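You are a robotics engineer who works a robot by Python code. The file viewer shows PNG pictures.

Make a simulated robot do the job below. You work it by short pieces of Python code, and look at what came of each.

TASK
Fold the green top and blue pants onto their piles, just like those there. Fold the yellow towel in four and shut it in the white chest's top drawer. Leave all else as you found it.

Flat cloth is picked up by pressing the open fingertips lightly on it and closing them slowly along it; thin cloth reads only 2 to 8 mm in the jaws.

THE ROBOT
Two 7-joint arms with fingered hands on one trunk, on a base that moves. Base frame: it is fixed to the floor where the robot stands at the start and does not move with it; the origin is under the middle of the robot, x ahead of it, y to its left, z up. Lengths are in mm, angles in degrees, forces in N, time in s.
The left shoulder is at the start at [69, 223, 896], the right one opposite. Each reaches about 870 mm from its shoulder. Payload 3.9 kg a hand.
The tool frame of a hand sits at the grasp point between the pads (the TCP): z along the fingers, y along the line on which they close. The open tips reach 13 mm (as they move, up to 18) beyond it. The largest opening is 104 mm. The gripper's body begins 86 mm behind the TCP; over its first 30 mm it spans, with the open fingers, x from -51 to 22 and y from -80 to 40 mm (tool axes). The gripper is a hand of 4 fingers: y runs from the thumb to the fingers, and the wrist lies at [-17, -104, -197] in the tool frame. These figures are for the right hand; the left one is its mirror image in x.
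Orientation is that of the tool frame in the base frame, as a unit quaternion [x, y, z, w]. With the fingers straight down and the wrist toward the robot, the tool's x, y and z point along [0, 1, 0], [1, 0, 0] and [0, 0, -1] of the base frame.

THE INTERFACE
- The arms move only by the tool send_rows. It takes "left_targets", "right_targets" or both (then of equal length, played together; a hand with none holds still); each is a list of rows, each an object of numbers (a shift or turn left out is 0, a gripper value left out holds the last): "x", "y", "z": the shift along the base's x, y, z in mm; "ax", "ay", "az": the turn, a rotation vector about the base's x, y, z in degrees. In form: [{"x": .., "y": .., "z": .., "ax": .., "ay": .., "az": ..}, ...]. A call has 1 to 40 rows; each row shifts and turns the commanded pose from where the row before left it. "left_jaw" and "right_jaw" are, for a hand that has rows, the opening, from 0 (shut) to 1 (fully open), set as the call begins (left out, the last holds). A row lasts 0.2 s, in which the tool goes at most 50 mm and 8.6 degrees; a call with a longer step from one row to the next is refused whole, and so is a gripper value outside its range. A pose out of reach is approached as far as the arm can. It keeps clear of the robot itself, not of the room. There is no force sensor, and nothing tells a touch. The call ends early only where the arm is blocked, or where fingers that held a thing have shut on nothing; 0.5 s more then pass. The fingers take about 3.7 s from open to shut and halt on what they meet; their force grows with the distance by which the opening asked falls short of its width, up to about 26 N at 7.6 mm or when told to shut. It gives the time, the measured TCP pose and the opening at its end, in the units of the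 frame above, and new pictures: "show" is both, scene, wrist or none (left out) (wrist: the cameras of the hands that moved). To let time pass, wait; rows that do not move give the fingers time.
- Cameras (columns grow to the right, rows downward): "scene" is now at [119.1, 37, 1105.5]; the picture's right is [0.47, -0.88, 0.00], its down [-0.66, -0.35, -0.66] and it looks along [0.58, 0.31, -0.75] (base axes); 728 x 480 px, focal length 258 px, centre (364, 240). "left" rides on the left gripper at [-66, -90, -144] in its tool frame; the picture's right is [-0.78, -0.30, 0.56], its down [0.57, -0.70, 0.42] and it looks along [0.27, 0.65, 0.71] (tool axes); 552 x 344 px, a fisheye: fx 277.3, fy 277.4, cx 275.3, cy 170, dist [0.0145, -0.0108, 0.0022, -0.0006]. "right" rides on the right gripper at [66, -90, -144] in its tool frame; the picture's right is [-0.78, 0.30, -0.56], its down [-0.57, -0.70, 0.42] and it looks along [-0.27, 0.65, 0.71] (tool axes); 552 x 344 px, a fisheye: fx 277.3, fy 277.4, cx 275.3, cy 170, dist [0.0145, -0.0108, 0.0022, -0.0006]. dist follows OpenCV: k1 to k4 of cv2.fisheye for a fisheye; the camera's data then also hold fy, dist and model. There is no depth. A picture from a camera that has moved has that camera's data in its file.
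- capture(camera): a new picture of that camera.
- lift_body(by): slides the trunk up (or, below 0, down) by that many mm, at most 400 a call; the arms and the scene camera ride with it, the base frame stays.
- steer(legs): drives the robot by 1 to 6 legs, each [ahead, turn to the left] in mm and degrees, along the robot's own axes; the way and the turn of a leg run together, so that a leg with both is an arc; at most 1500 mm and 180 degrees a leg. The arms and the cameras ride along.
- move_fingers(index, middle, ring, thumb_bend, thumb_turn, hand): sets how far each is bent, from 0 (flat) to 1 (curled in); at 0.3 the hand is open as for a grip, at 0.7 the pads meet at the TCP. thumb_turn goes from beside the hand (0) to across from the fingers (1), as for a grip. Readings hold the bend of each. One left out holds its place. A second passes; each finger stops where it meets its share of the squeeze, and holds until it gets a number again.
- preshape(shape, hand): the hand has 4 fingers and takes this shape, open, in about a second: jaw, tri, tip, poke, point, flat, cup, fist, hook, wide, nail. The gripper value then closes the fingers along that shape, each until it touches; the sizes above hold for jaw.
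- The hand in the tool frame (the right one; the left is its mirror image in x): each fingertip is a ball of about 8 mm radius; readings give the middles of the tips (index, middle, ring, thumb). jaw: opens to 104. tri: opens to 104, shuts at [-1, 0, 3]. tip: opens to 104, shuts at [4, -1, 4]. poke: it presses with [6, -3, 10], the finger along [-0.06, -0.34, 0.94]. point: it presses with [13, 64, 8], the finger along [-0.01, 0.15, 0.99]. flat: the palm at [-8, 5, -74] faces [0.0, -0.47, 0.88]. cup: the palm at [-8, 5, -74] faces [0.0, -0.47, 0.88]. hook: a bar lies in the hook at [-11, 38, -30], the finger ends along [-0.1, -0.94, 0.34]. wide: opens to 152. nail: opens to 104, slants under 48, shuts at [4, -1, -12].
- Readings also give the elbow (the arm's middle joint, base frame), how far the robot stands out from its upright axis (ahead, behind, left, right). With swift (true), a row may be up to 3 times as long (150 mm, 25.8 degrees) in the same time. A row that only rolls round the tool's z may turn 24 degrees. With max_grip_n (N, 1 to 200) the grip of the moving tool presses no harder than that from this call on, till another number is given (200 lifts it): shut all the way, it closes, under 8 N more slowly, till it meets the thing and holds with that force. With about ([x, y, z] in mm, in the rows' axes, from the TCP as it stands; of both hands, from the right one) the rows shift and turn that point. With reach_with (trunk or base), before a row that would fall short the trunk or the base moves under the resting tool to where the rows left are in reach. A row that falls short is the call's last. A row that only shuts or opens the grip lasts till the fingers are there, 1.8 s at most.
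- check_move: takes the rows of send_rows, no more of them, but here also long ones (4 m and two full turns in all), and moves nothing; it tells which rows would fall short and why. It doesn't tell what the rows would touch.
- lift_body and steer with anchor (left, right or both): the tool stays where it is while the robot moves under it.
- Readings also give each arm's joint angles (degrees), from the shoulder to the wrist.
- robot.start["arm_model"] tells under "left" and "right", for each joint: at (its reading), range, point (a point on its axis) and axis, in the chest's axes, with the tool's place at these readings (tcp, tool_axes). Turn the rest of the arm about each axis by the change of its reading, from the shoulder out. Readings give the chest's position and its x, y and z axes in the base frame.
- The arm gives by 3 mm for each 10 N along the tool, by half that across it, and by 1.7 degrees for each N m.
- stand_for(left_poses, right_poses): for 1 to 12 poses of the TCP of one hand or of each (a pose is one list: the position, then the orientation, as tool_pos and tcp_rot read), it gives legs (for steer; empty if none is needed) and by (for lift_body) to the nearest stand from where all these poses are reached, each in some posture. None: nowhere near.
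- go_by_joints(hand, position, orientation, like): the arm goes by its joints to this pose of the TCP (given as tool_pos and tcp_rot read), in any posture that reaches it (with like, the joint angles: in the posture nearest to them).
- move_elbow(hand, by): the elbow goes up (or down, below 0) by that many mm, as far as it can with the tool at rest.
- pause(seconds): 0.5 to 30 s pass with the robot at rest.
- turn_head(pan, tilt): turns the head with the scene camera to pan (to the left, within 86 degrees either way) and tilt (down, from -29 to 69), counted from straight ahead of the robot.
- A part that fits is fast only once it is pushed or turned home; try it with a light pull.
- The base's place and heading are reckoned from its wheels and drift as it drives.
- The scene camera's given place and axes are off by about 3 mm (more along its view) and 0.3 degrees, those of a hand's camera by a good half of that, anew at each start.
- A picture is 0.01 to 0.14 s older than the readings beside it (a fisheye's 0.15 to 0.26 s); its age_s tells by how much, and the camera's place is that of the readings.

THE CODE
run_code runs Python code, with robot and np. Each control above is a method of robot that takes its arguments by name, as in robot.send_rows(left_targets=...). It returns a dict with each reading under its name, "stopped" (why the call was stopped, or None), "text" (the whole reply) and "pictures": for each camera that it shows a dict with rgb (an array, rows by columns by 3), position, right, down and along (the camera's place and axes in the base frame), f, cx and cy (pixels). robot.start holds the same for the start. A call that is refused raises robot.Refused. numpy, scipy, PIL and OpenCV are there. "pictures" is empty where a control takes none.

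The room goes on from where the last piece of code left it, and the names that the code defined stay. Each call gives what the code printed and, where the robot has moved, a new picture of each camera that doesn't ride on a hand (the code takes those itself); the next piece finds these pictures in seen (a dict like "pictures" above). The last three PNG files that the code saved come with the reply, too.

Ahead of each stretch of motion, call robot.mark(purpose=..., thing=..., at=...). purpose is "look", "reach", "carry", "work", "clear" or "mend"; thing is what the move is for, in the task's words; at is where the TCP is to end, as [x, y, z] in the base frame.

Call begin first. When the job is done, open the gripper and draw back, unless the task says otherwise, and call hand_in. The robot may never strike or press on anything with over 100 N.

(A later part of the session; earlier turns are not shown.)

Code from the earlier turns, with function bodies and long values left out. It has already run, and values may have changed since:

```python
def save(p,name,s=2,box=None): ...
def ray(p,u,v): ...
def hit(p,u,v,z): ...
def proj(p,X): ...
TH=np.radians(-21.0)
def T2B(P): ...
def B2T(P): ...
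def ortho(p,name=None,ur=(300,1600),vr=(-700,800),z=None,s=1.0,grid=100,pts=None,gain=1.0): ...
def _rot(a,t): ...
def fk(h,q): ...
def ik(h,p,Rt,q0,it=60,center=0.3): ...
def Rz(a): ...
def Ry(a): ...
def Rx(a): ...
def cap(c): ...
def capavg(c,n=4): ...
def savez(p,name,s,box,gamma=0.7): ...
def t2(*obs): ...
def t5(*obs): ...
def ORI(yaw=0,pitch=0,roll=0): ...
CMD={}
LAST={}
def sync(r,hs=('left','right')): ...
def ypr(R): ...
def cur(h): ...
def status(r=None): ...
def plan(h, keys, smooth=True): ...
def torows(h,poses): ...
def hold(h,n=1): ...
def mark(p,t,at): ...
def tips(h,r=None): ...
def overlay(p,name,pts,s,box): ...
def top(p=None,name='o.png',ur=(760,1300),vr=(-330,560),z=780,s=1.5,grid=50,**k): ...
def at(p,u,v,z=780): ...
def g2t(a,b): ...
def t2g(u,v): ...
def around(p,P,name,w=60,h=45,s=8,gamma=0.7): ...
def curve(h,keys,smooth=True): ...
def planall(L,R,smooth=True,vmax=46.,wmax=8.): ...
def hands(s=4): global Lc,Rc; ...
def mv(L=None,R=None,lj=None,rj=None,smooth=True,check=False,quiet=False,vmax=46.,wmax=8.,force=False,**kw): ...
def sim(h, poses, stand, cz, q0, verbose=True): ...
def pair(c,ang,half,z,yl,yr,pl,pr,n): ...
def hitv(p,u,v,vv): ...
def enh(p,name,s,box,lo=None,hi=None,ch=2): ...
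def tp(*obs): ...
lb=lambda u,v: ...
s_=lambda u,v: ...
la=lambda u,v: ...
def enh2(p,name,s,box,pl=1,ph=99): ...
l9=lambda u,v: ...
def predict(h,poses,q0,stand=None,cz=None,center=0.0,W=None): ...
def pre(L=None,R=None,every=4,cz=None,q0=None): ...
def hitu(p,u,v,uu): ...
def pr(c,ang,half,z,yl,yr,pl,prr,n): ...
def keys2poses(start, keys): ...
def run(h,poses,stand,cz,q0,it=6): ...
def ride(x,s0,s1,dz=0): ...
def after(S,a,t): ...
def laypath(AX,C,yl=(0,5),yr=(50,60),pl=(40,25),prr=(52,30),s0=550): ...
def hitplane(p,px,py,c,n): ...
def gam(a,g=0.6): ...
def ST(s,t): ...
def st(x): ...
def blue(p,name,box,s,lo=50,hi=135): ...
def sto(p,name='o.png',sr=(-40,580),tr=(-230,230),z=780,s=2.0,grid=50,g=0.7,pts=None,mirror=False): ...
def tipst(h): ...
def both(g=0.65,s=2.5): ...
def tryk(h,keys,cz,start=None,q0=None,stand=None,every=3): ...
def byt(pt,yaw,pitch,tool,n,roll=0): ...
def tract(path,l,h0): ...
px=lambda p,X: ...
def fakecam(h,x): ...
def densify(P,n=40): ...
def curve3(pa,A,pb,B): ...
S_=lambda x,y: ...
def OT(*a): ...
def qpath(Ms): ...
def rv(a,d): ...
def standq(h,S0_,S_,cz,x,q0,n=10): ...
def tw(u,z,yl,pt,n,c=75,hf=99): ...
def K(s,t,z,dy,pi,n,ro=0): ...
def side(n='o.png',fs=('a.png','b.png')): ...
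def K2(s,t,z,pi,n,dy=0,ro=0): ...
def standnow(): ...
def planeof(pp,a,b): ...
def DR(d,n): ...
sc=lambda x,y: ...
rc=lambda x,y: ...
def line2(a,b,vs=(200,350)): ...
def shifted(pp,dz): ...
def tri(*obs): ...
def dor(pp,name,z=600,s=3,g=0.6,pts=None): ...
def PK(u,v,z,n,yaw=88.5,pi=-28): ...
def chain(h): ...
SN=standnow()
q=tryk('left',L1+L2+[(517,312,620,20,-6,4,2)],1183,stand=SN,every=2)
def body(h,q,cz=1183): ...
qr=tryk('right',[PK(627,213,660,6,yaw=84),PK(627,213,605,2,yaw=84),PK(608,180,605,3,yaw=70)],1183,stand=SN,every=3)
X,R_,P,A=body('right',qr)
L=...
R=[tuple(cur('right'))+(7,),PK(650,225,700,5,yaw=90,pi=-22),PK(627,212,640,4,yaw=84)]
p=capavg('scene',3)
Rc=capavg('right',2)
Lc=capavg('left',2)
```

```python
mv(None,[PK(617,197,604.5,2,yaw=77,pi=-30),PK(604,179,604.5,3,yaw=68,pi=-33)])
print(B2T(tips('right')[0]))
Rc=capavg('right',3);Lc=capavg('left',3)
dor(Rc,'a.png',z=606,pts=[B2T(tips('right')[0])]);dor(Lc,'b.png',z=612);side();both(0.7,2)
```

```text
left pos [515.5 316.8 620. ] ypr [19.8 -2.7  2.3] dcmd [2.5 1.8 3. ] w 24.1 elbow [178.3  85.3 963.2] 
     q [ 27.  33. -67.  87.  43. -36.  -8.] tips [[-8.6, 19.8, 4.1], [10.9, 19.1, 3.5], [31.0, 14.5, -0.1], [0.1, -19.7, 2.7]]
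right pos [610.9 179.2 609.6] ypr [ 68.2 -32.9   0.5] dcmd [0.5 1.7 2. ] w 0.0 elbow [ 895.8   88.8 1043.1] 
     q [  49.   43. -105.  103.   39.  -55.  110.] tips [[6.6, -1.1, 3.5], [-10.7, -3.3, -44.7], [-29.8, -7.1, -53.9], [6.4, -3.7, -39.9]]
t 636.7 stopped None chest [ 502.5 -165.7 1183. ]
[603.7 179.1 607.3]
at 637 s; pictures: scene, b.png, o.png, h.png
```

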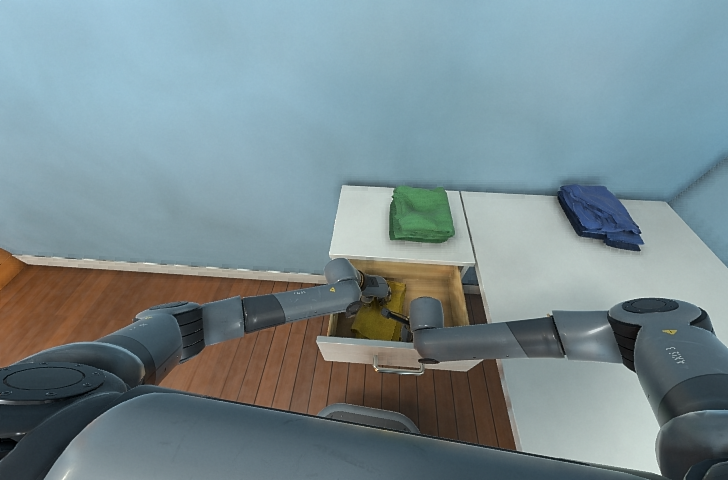

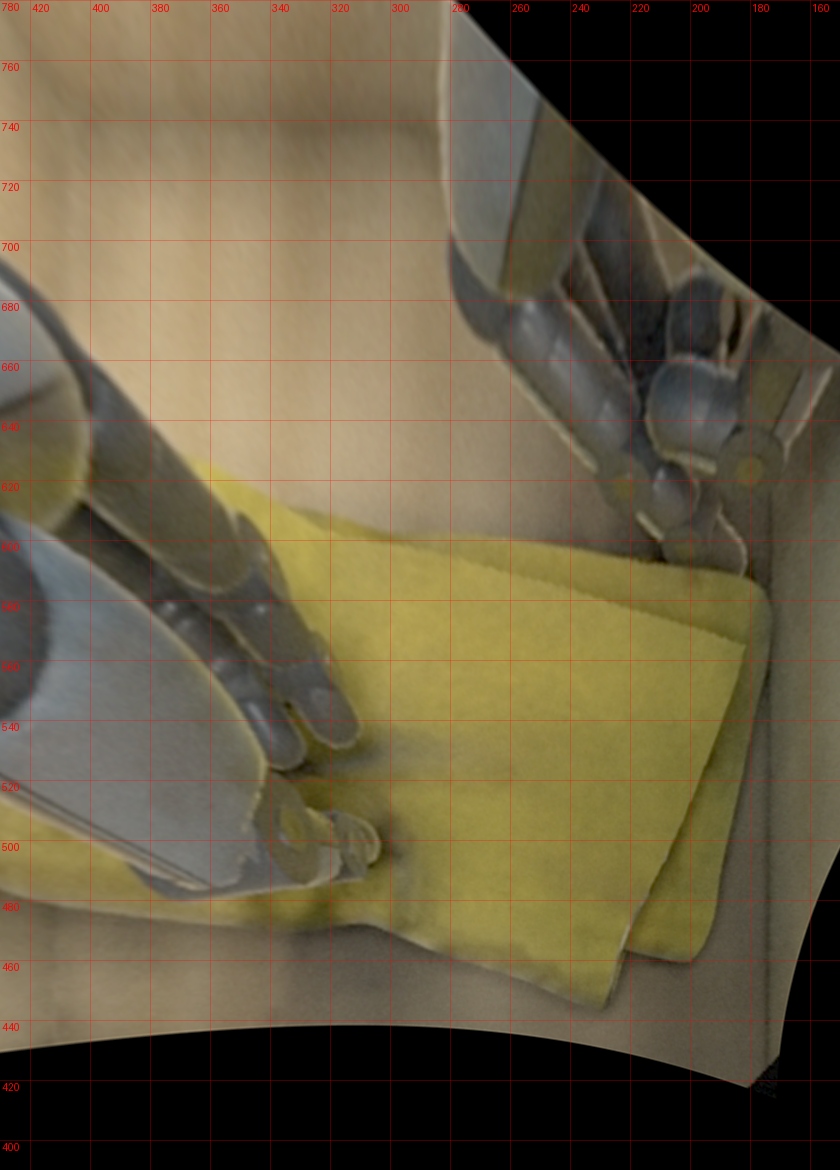

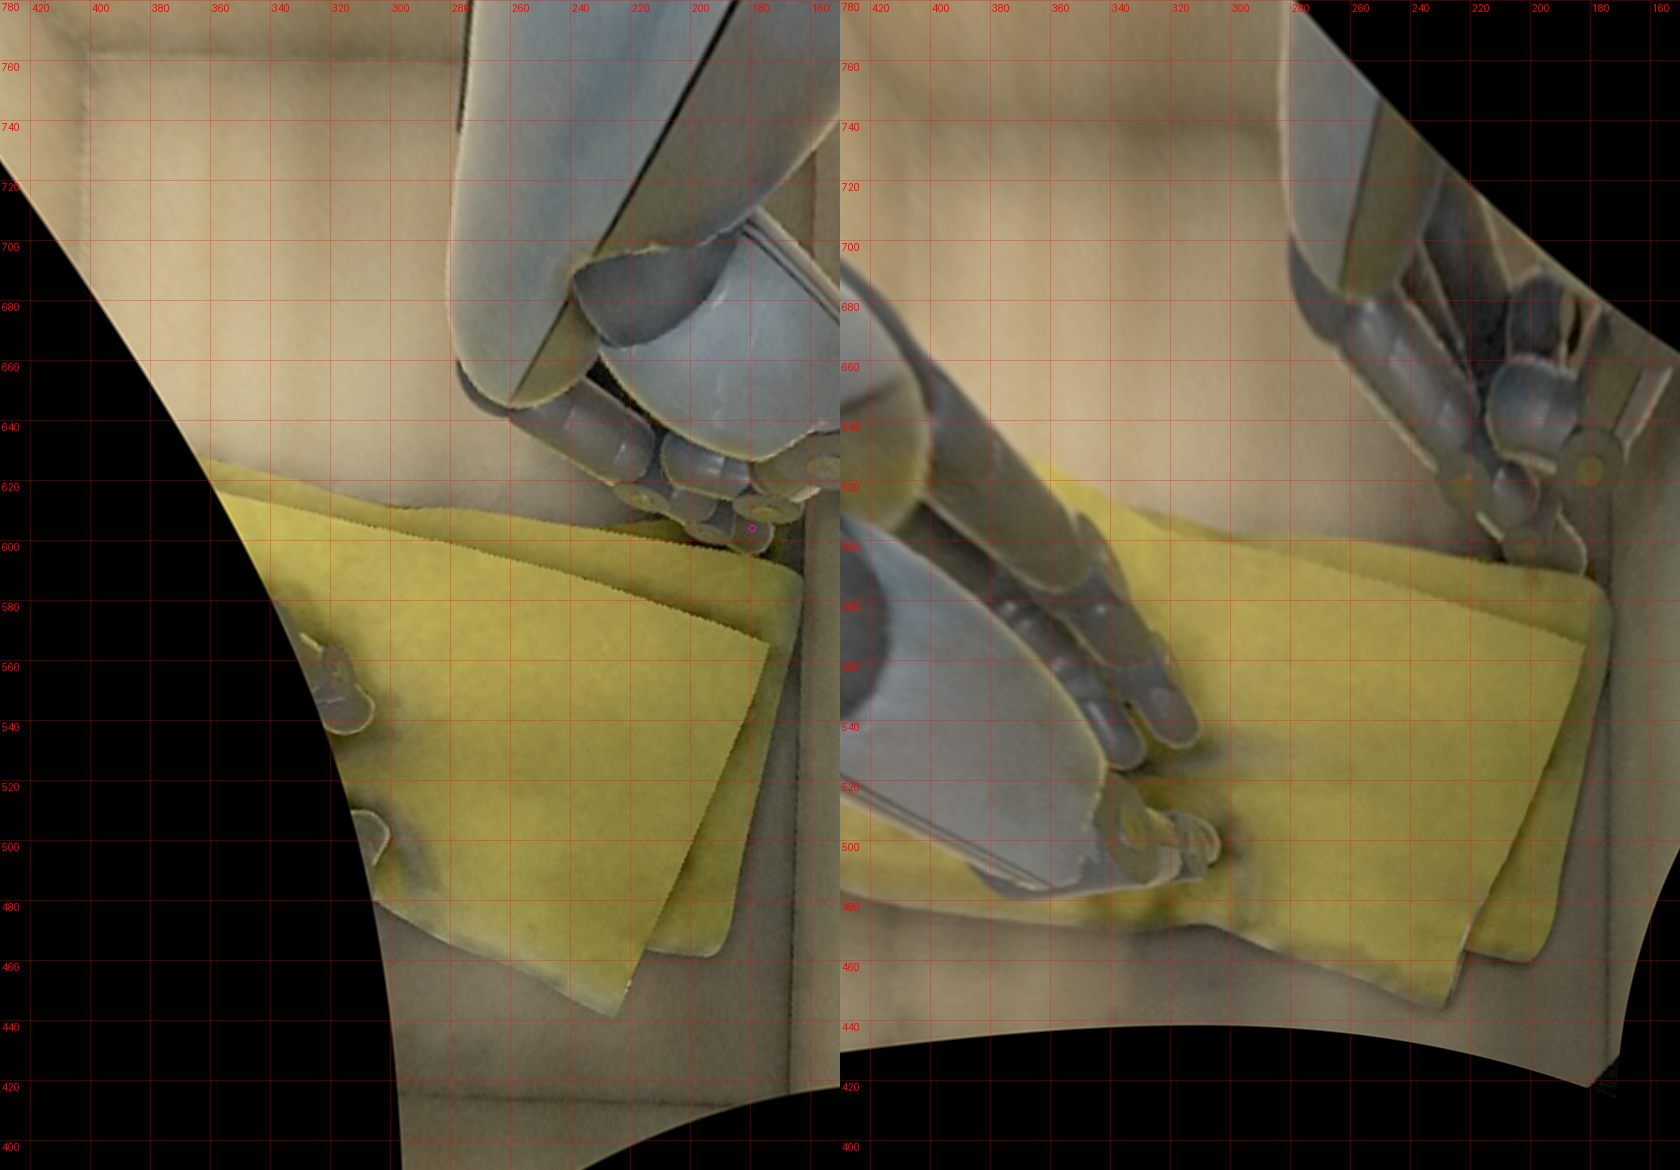

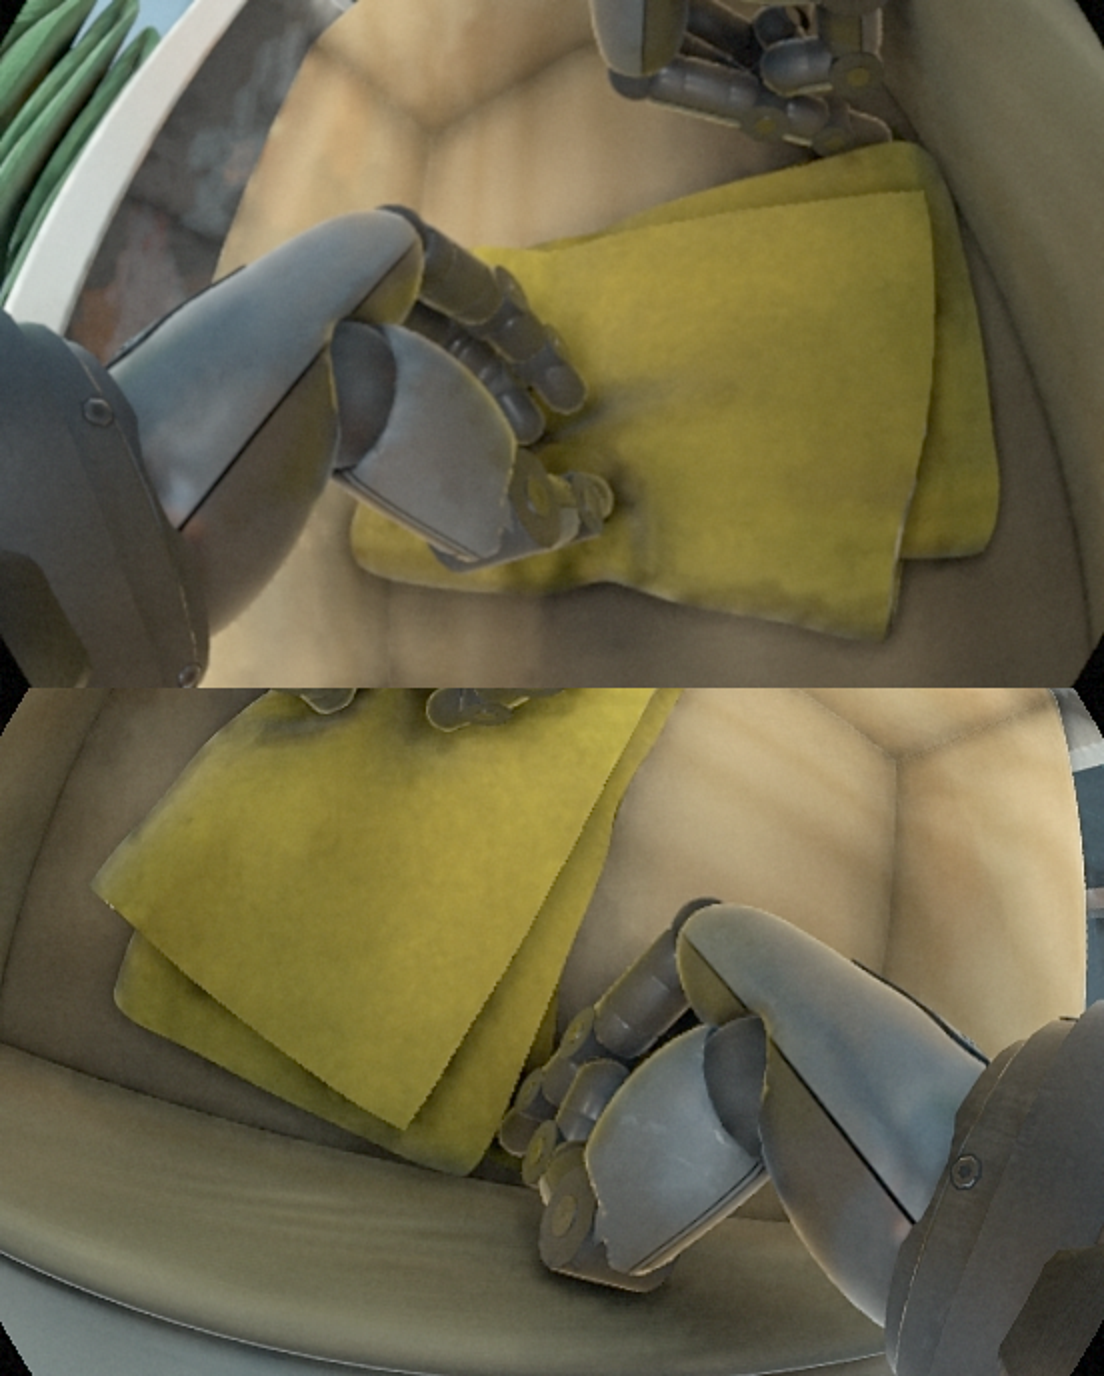

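```python
mark('clear','yellow towel',(705,262,790))
L=[(513,315,650,20,-4,3,2),(508,300,705,22,-5,3,3),(505,265,765,28,-3,2,3)]
R=[PK(604,179,605,1,yaw=68,pi=-33),PK(616,188,628,2,yaw=70,pi=-31),PK(650,225,700,3,yaw=85,pi=-22),(705,262,790,105,-10,0,4)]
mv(L,R)
p=capavg('scene',3);Rc=capavg('right',4);Lc=capavg('left',4)
dor(Rc,'a.png',z=610);dor(Lc,'b.png',z=610);side();both(0.7,2)
savez(Rc,'a.png',6,(20,40,250,250),0.7)
```

```text
left pos [505.3 265.4 763.1] ypr [27.9 -3.1  1.9] dcmd [ 0.3  0.4 -1.9] w 30.1 elbow [116.   55.3 983.9] 
     q [ 20.  46. -59. 121.  31. -56.  13.] tips [[-8.9, 24.1, 3.7], [10.7, 22.8, 4.0], [31.7, 23.9, 0.9], [0.6, -24.5, 2.8]]
right pos [705.1 262.2 791.1] ypr [105.   -9.5   0.1] dcmd [0.1 0.2 1.1] w 0.0 elbow [ 988.    35.4 1188. ] 
     q [  66.   76. -107.  129.   25.  -43.   80.] tips [[7.0, 1.1, 3.4], [-10.7, -3.3, -44.7], [-29.8, -7.1, -53.9], [6.4, -3.7, -39.9]]
t 639.2 stopped None chest [ 502.5 -165.4 1182.9]
at 639 s; pictures: scene, o.png, h.png, a.png
```

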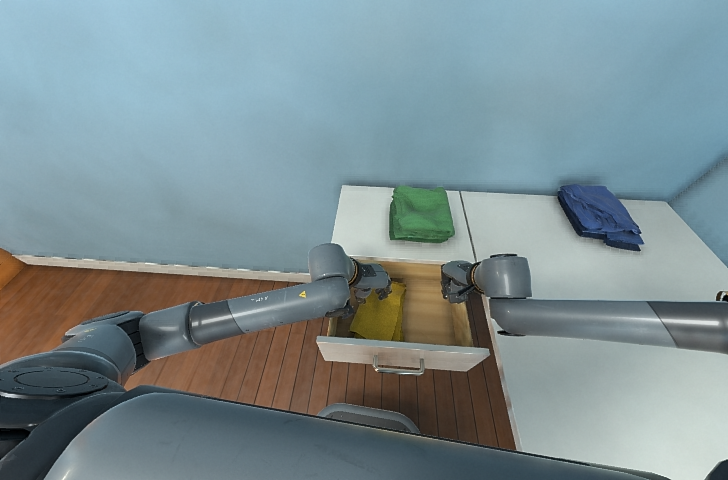

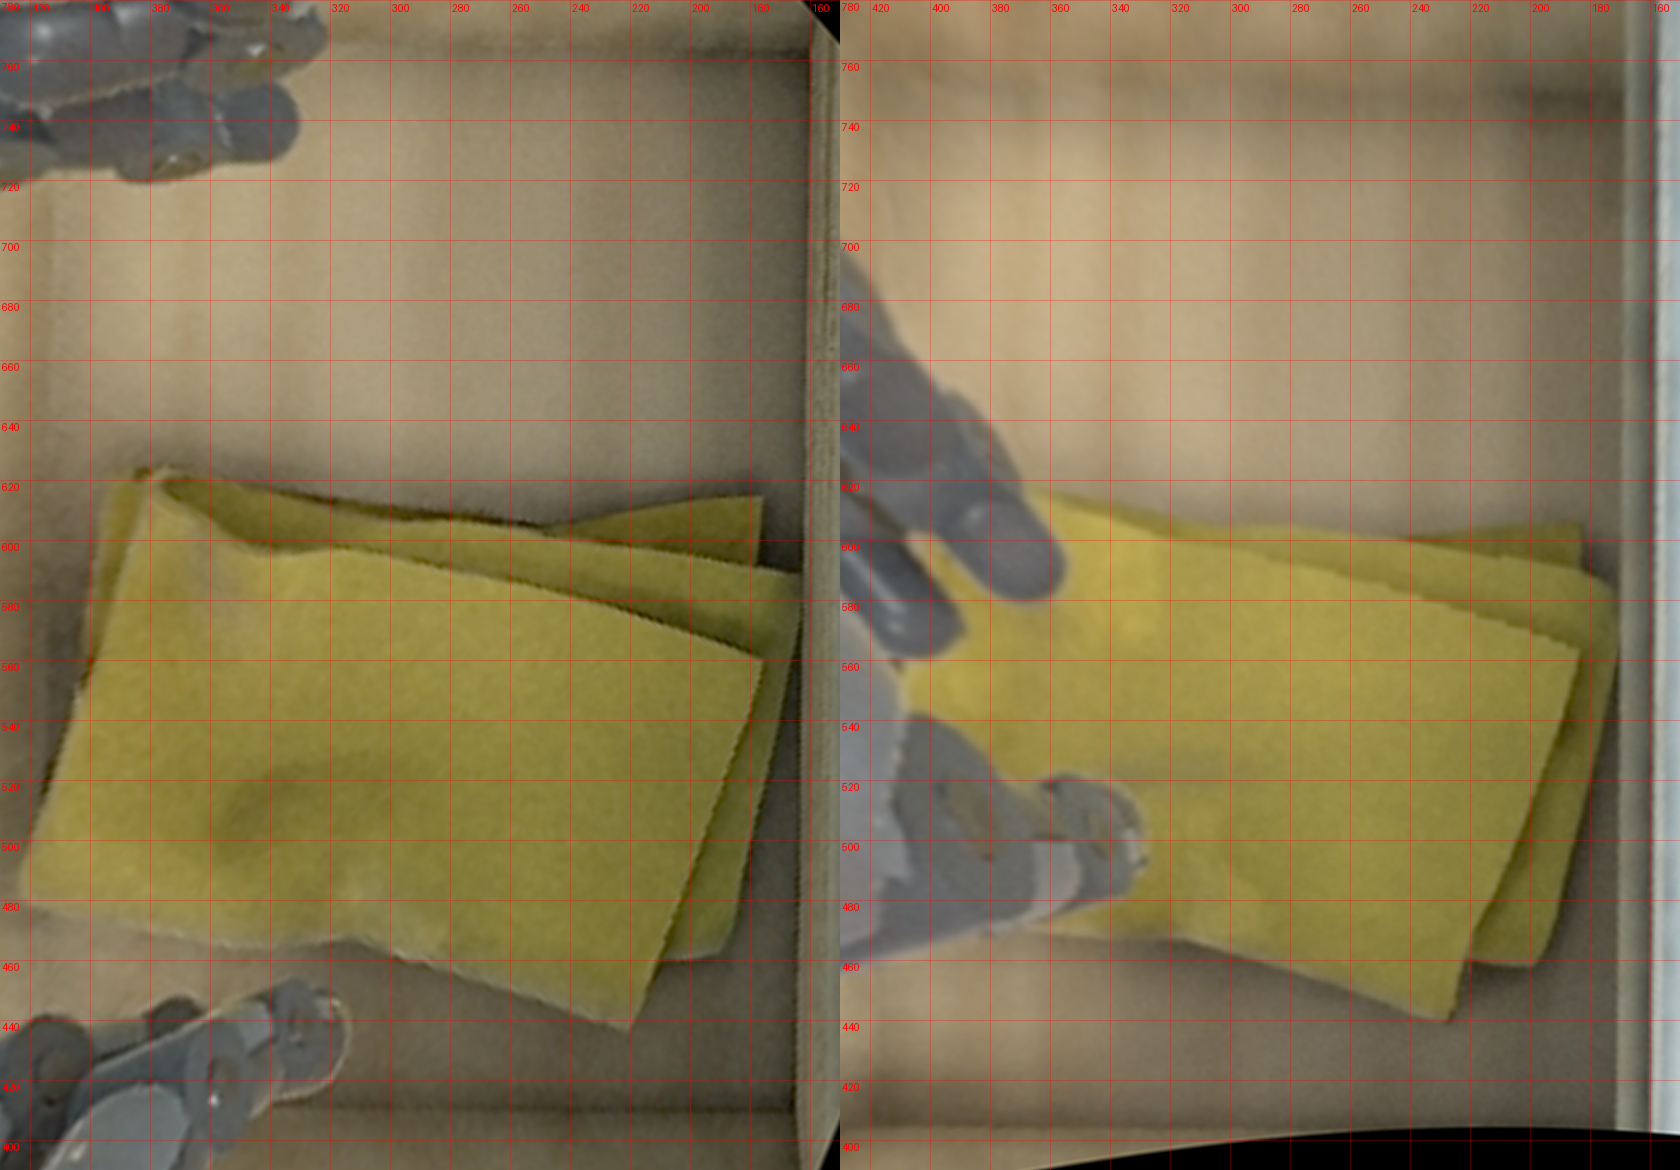

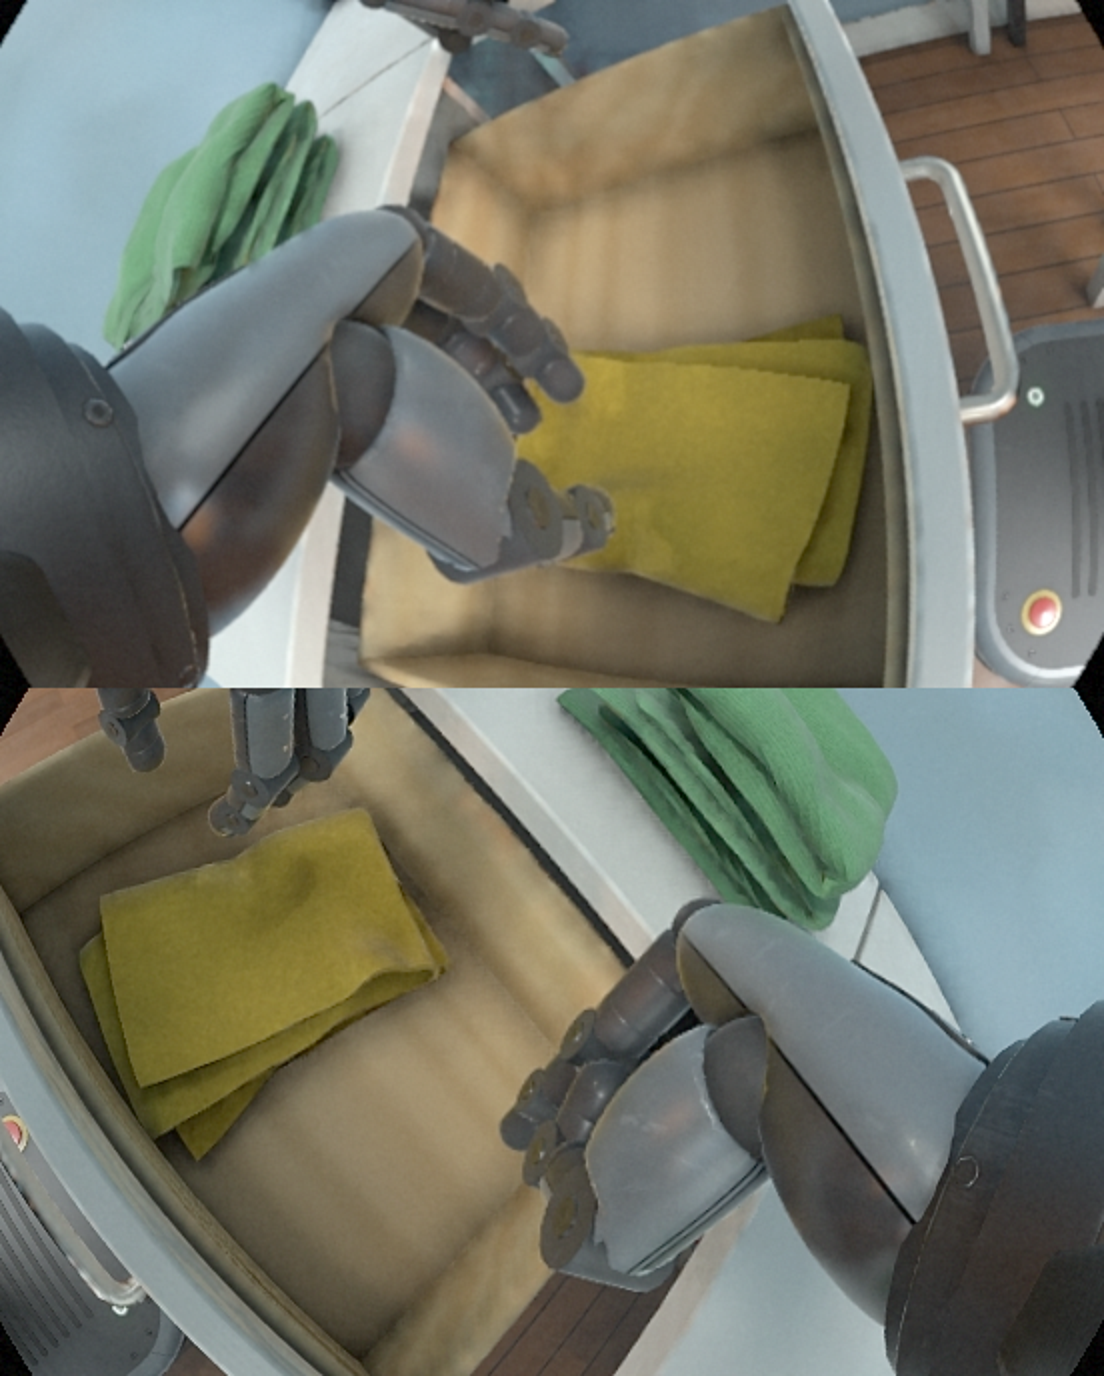

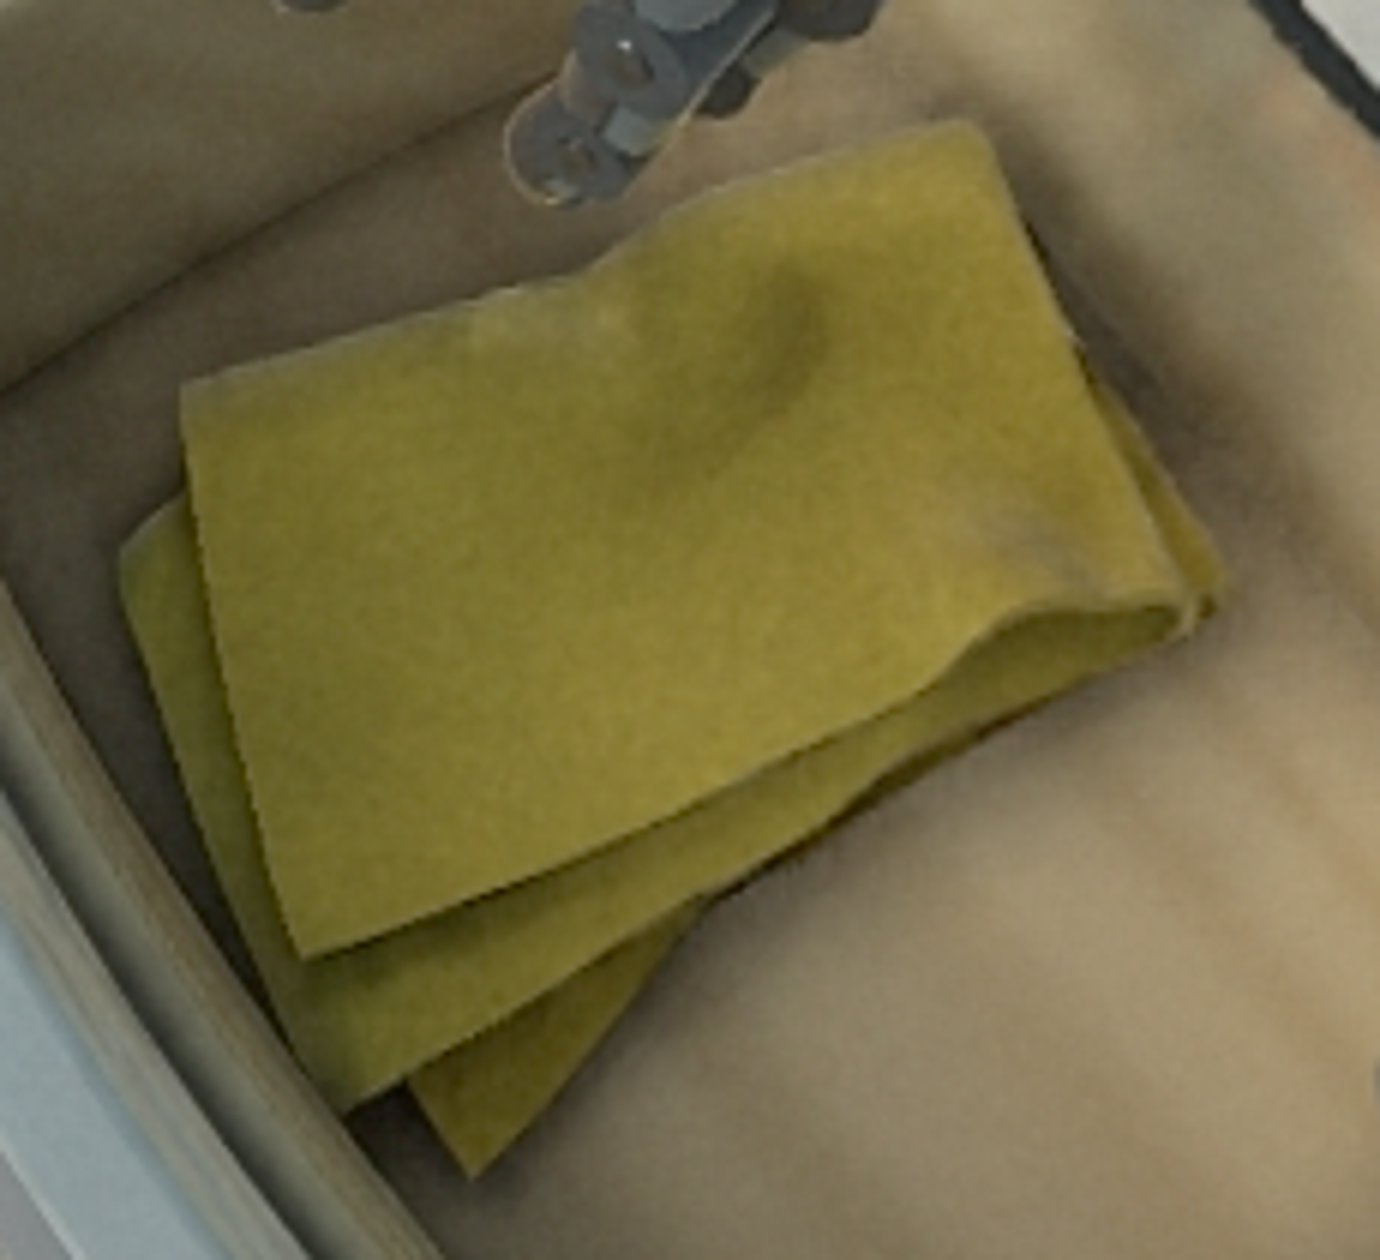

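```python
def PU(v,n): return (592-0.028*(349-v),v,716,88.5,55,0,n)
L1=[(528,160,795,48,10,0,4),(562,92,772,76,36,0,4),PU(92,4)]
R1=[(730,255,845,98,-5,0,6)]
L2=[PU(112,2),PU(150,2),PU(305,6),PU(338,3)]
tryk('left',L1+L2,1183,stand=SN,every=4)
assert mv(L1+L2,R1,check=True)
mark('reach','top drawer of the white chest',PU(112,0))
mv(L1,R1,quiet=True)
mark('work','top drawer of the white chest',PU(350,0))
mv(L2,None)
print([B2T(x) for x in tips('left')])
p=capavg('scene',2);Rc=capavg('right',2);Lc=capavg('left',2);both(0.7,2)
savez(p,'s.png',6,(310,200,500,340),0.9)
```

```text
left 0 [511. 239. 773.  33.   0.   2.] q [ 13.  46. -58. 127.  20. -56.  21.] e 0 elbow [110.  23. 973.]
left 4 [536. 143. 789.  55.  16.   0.] q [-20.  35. -62. 130. -38. -47.  47.] e 0 elbow [ 138. -153.  944.]
left 8 [568.  92. 758.  79.  41.   0.] q [ -32.   21.  -64.  100. -111.  -55.  110.] e 0 elbow [ 206. -223.  943.]
left 12 [585. 102. 716.  88.  55.   0.] q [ -24.    7.  -64.   72. -123.  -76.  127.] e 0 elbow [ 272. -185.  913.]
left 16 [587. 176. 716.  88.  55.   0.] q [ -18.    6.  -59.   71. -120.  -69.  126.] e 0 elbow [ 279. -150.  902.]
left 20 [590. 279. 716.  88.  55.   0.] q [  -7.    2.  -51.   65. -116.  -62.  127.] e 0 elbow [298. -91. 893.]
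left 24 [592. 338. 716.  88.  55.   0.] q [   1.   -0.  -47.   58. -114.  -58.  128.] e 0 elbow [312. -51. 894.]
left 24 [592. 338. 716.  88.  55.   0.] q [   1.   -0.  -47.   58. -114.  -58.  128.] e 0 elbow [312. -51. 894.]
rows 26 | every row is in reach
left pos [592.5 339.5 714.1] ypr [88.3 55.2  0.2] dcmd [ 0.8  1.5 -1.9] w 32.6 elbow [308.2 -41.2 895.1] 
     q [   3.    1.  -50.   57. -110.  -60.  128.] tips [[-8.9, 24.1, 3.7], [10.9, 26.0, 4.4], [31.7, 23.9, 0.9], [0.6, -24.5, 2.8]]
right pos [730.9 255.3 845.1] ypr [98.2 -4.8  0. ] dcmd [0.9 0.3 0.1] w 0.0 elbow [1005.5  -10.1 1220. ] 
     q [  67.   88. -106.  139.   21.  -46.   85.] tips [[7.0, 1.1, 3.4], [-10.7, -3.3, -44.7], [-29.8, -7.1, -53.9], [6.4, -3.7, -39.9]]
t 645.3 stopped None chest [ 502.4 -164.8 1182.8]
[array([601.9, 356. , 731.7]), array([582.1, 358.2, 732.9]), array([561.2, 354.8, 733.2]), array([591.5, 327.8, 692.4])]
at 645 s; pictures: scene, h.png, s.png
```

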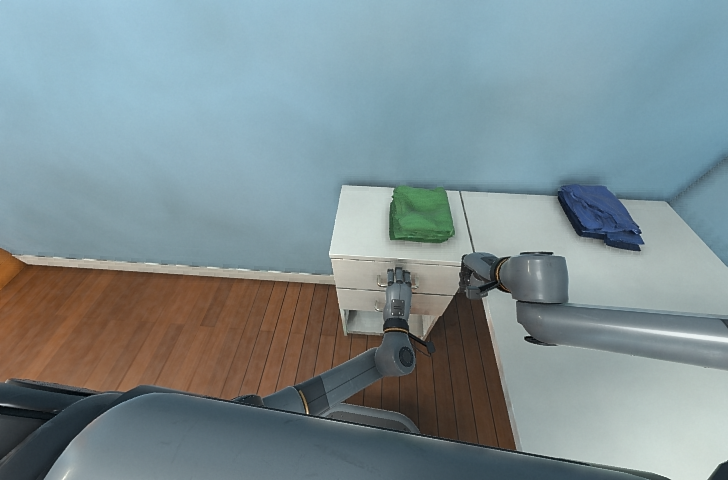

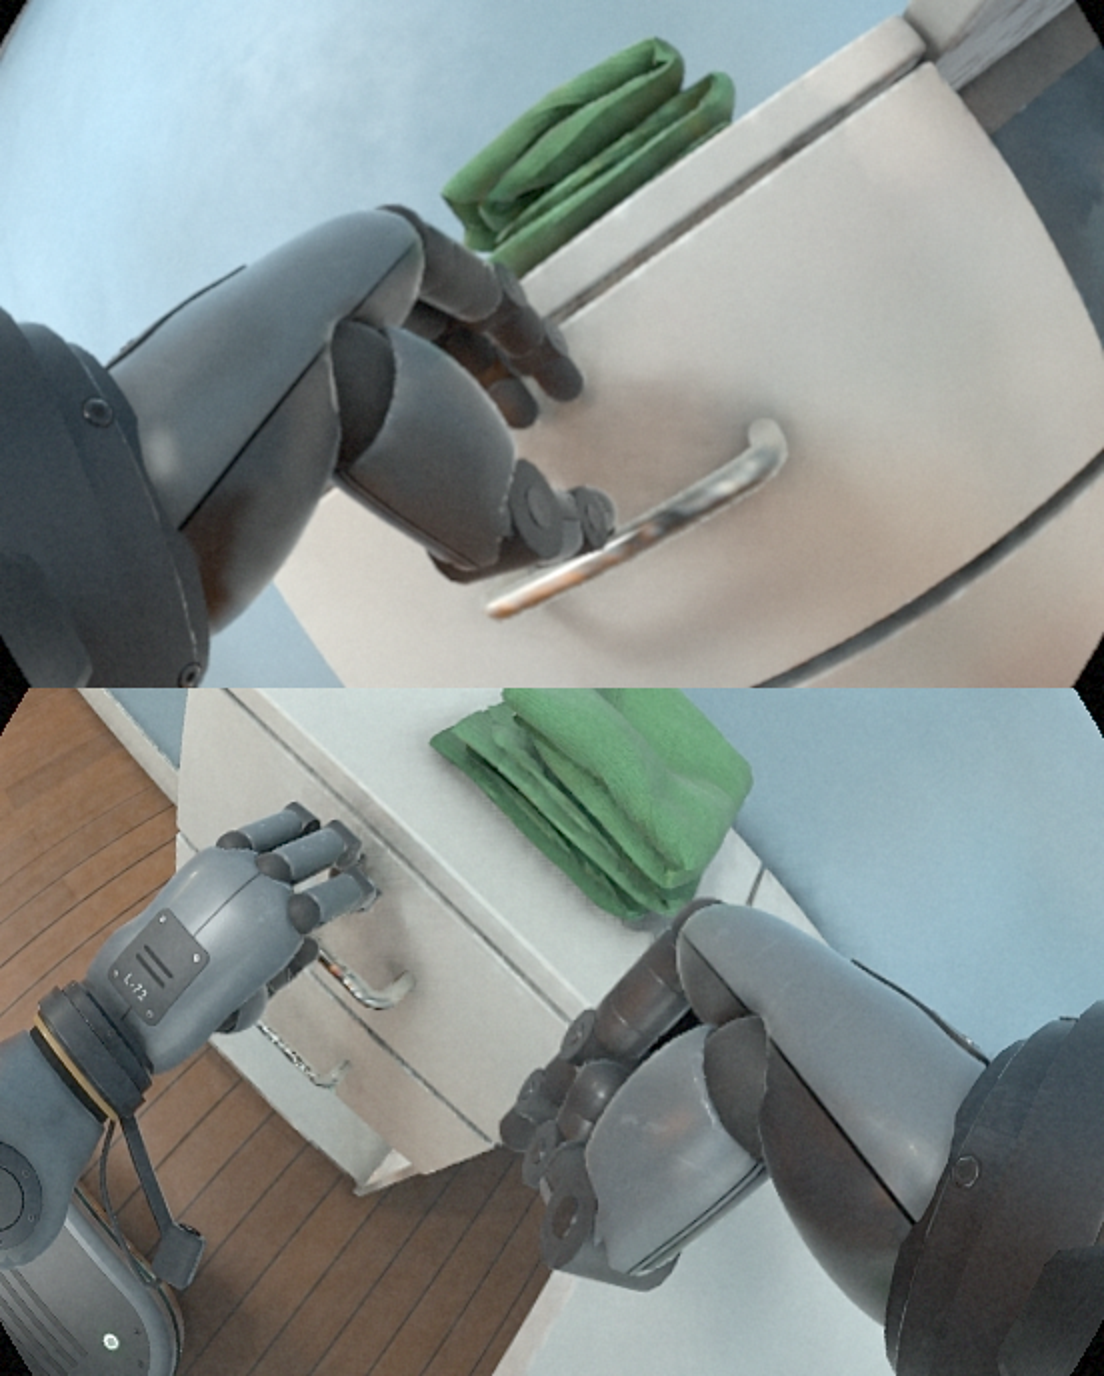

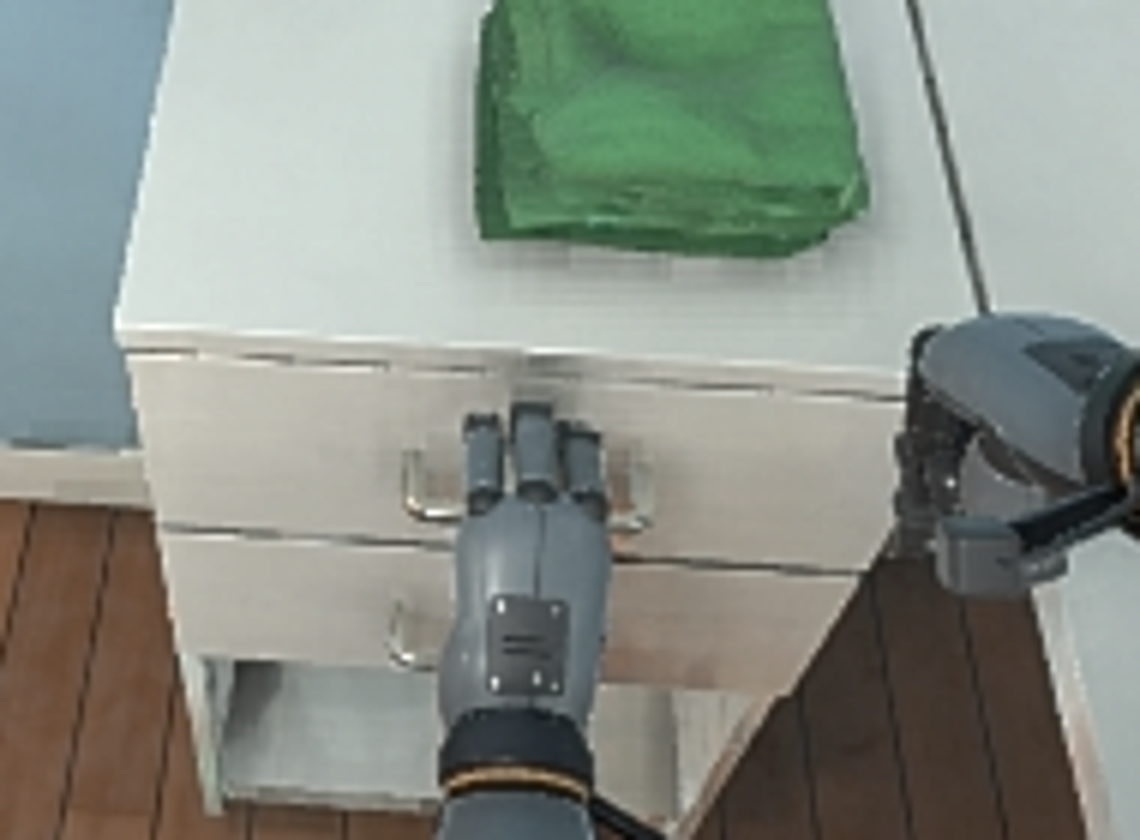

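```python
for v in (346,350,354):
    mv([PU(v,2 if v==346 else 1)],None,quiet=True)
    e=B2T(np.array(LAST['left_tool_pos'])-CMD['left'][0]);tp_=[B2T(x)[1] for x in tips('left')];print(v,e,tp_,LAST['left_fingertips'][1])
    if e[1]<-1.0: break
```

```text
346 [-0.3  1.3 -1.8] [np.float64(363.8432769580097), np.float64(363.48630070689774), np.float64(362.5643464930855), np.float64(335.61144191658946)] [11.7, 22.9, 3.4]
350 [ 0.4  1.  -2.2] [np.float64(367.65904776992494), np.float64(367.24186403524175), np.float64(366.269941113534), np.float64(339.28806262609294)] [11.7, 22.9, 3.4]
354 [-0.4 -0.2 -1.8] [np.float64(370.15326081359376), np.float64(369.4184284375925), np.float64(369.0000769393571), np.float64(342.1985559707592)] [10.2, 21.4, 3.8]
at 647 s; pictures: scene
```

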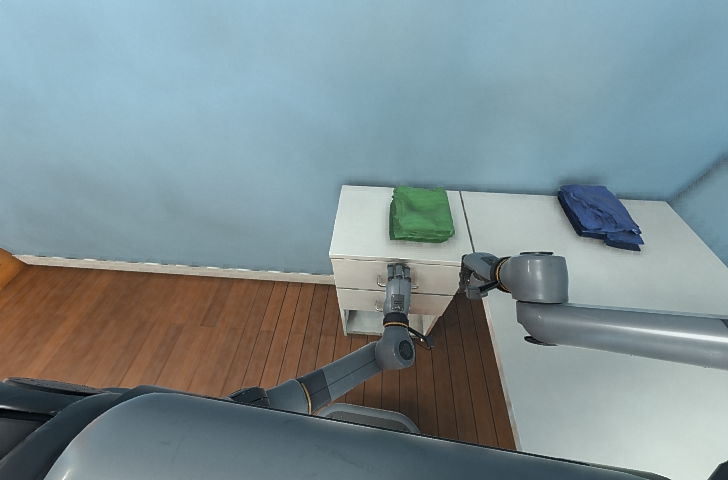

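```python
mv([PU(357.5,1)],None,quiet=True)
e=B2T(np.array(LAST['left_tool_pos'])-CMD['left'][0]);tp_=[round(float(B2T(x)[1]),1) for x in tips('left')];print(e,tp_,LAST['left_fingertips'])
Lc=capavg('left',2);Rc=capavg('right',2);both(0.7,2)
```

```text
[-0.1 -2.6 -1. ] [370.7, 369.8, 370.0, 343.3] [[-9.3, 23.0, 3.7], [10.9, 20.9, 3.4], [31.7, 23.9, 0.9], [0.6, -24.5, 2.8]]
at 648 s; pictures: scene, h.png
```

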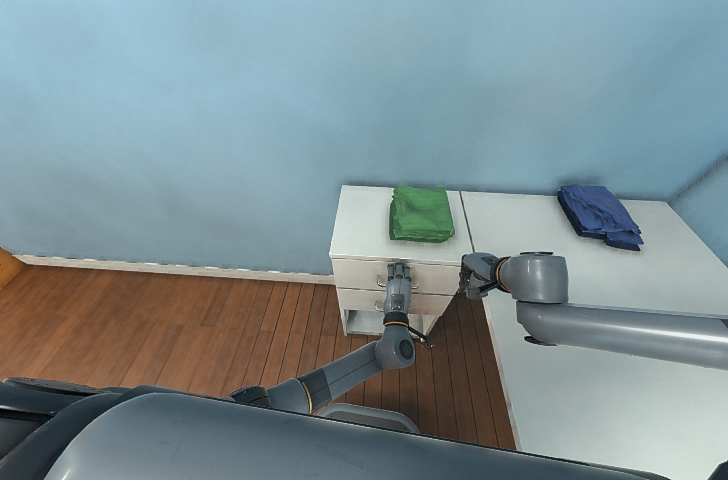

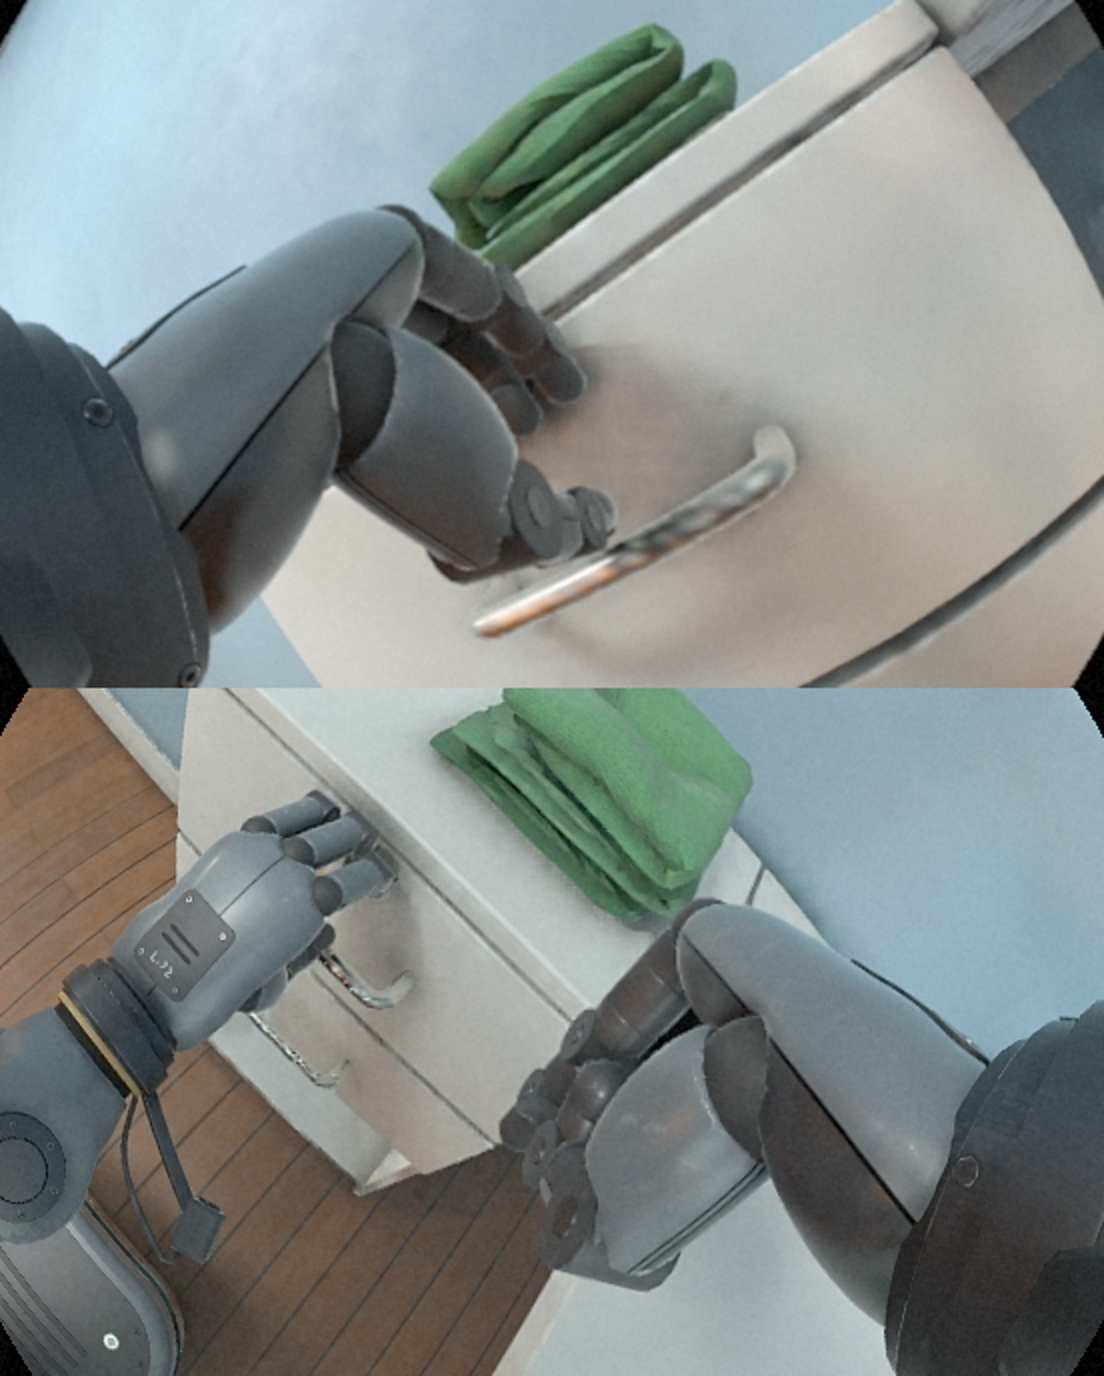

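```python
mark('clear','top drawer of the white chest',(510,200,780))
mv([(591,315,730,88.5,55,0,2),(510,200,780,85,35,0,9)],None,lj=1.0)
r=robot.preshape(shape='jaw',hand='right');LAST.update({k:v for k,v in r.items() if k not in('pictures','text')})
p=capavg('scene',4);Lc=capavg('left',3);Rc=capavg('right',3);both(0.8,2)
savez(p,'s.png',4,(310,160,680,350),0.8)
ortho(p,'o.png',ur=(480,1400),vr=(330,720),z=845,s=1.4,grid=50,gain=1.3)
```

```text
left pos [510.1 200.1 778.2] ypr [84.5 34.7  0. ] dcmd [ 0.1  0.1 -1.8] w 96.3 elbow [ 215.1 -211.9  934.1] 
     q [-31.  18. -51. 109. -89. -44.  92.] tips [[-12.2, 59.6, 3.8], [10.7, 60.2, 4.0], [34.2, 59.2, -0.8], [-0.5, -59.8, 1.2]]
right pos [730.3 255.  845.5] ypr [98.2 -5.   0. ] dcmd [ 0.3 -0.   0.5] w 0.0 elbow [1005.5  -10.1 1220. ] 
     q [  67.   88. -106.  139.   21.  -46.   85.] tips [[7.0, 1.1, 3.4], [-10.7, -3.3, -44.7], [-29.8, -7.1, -53.9], [6.4, -3.7, -39.9]]
t 650.4 stopped None chest [ 502.1 -165.1 1183.4]
at 654 s; pictures: scene, h.png, s.png, o.png
```

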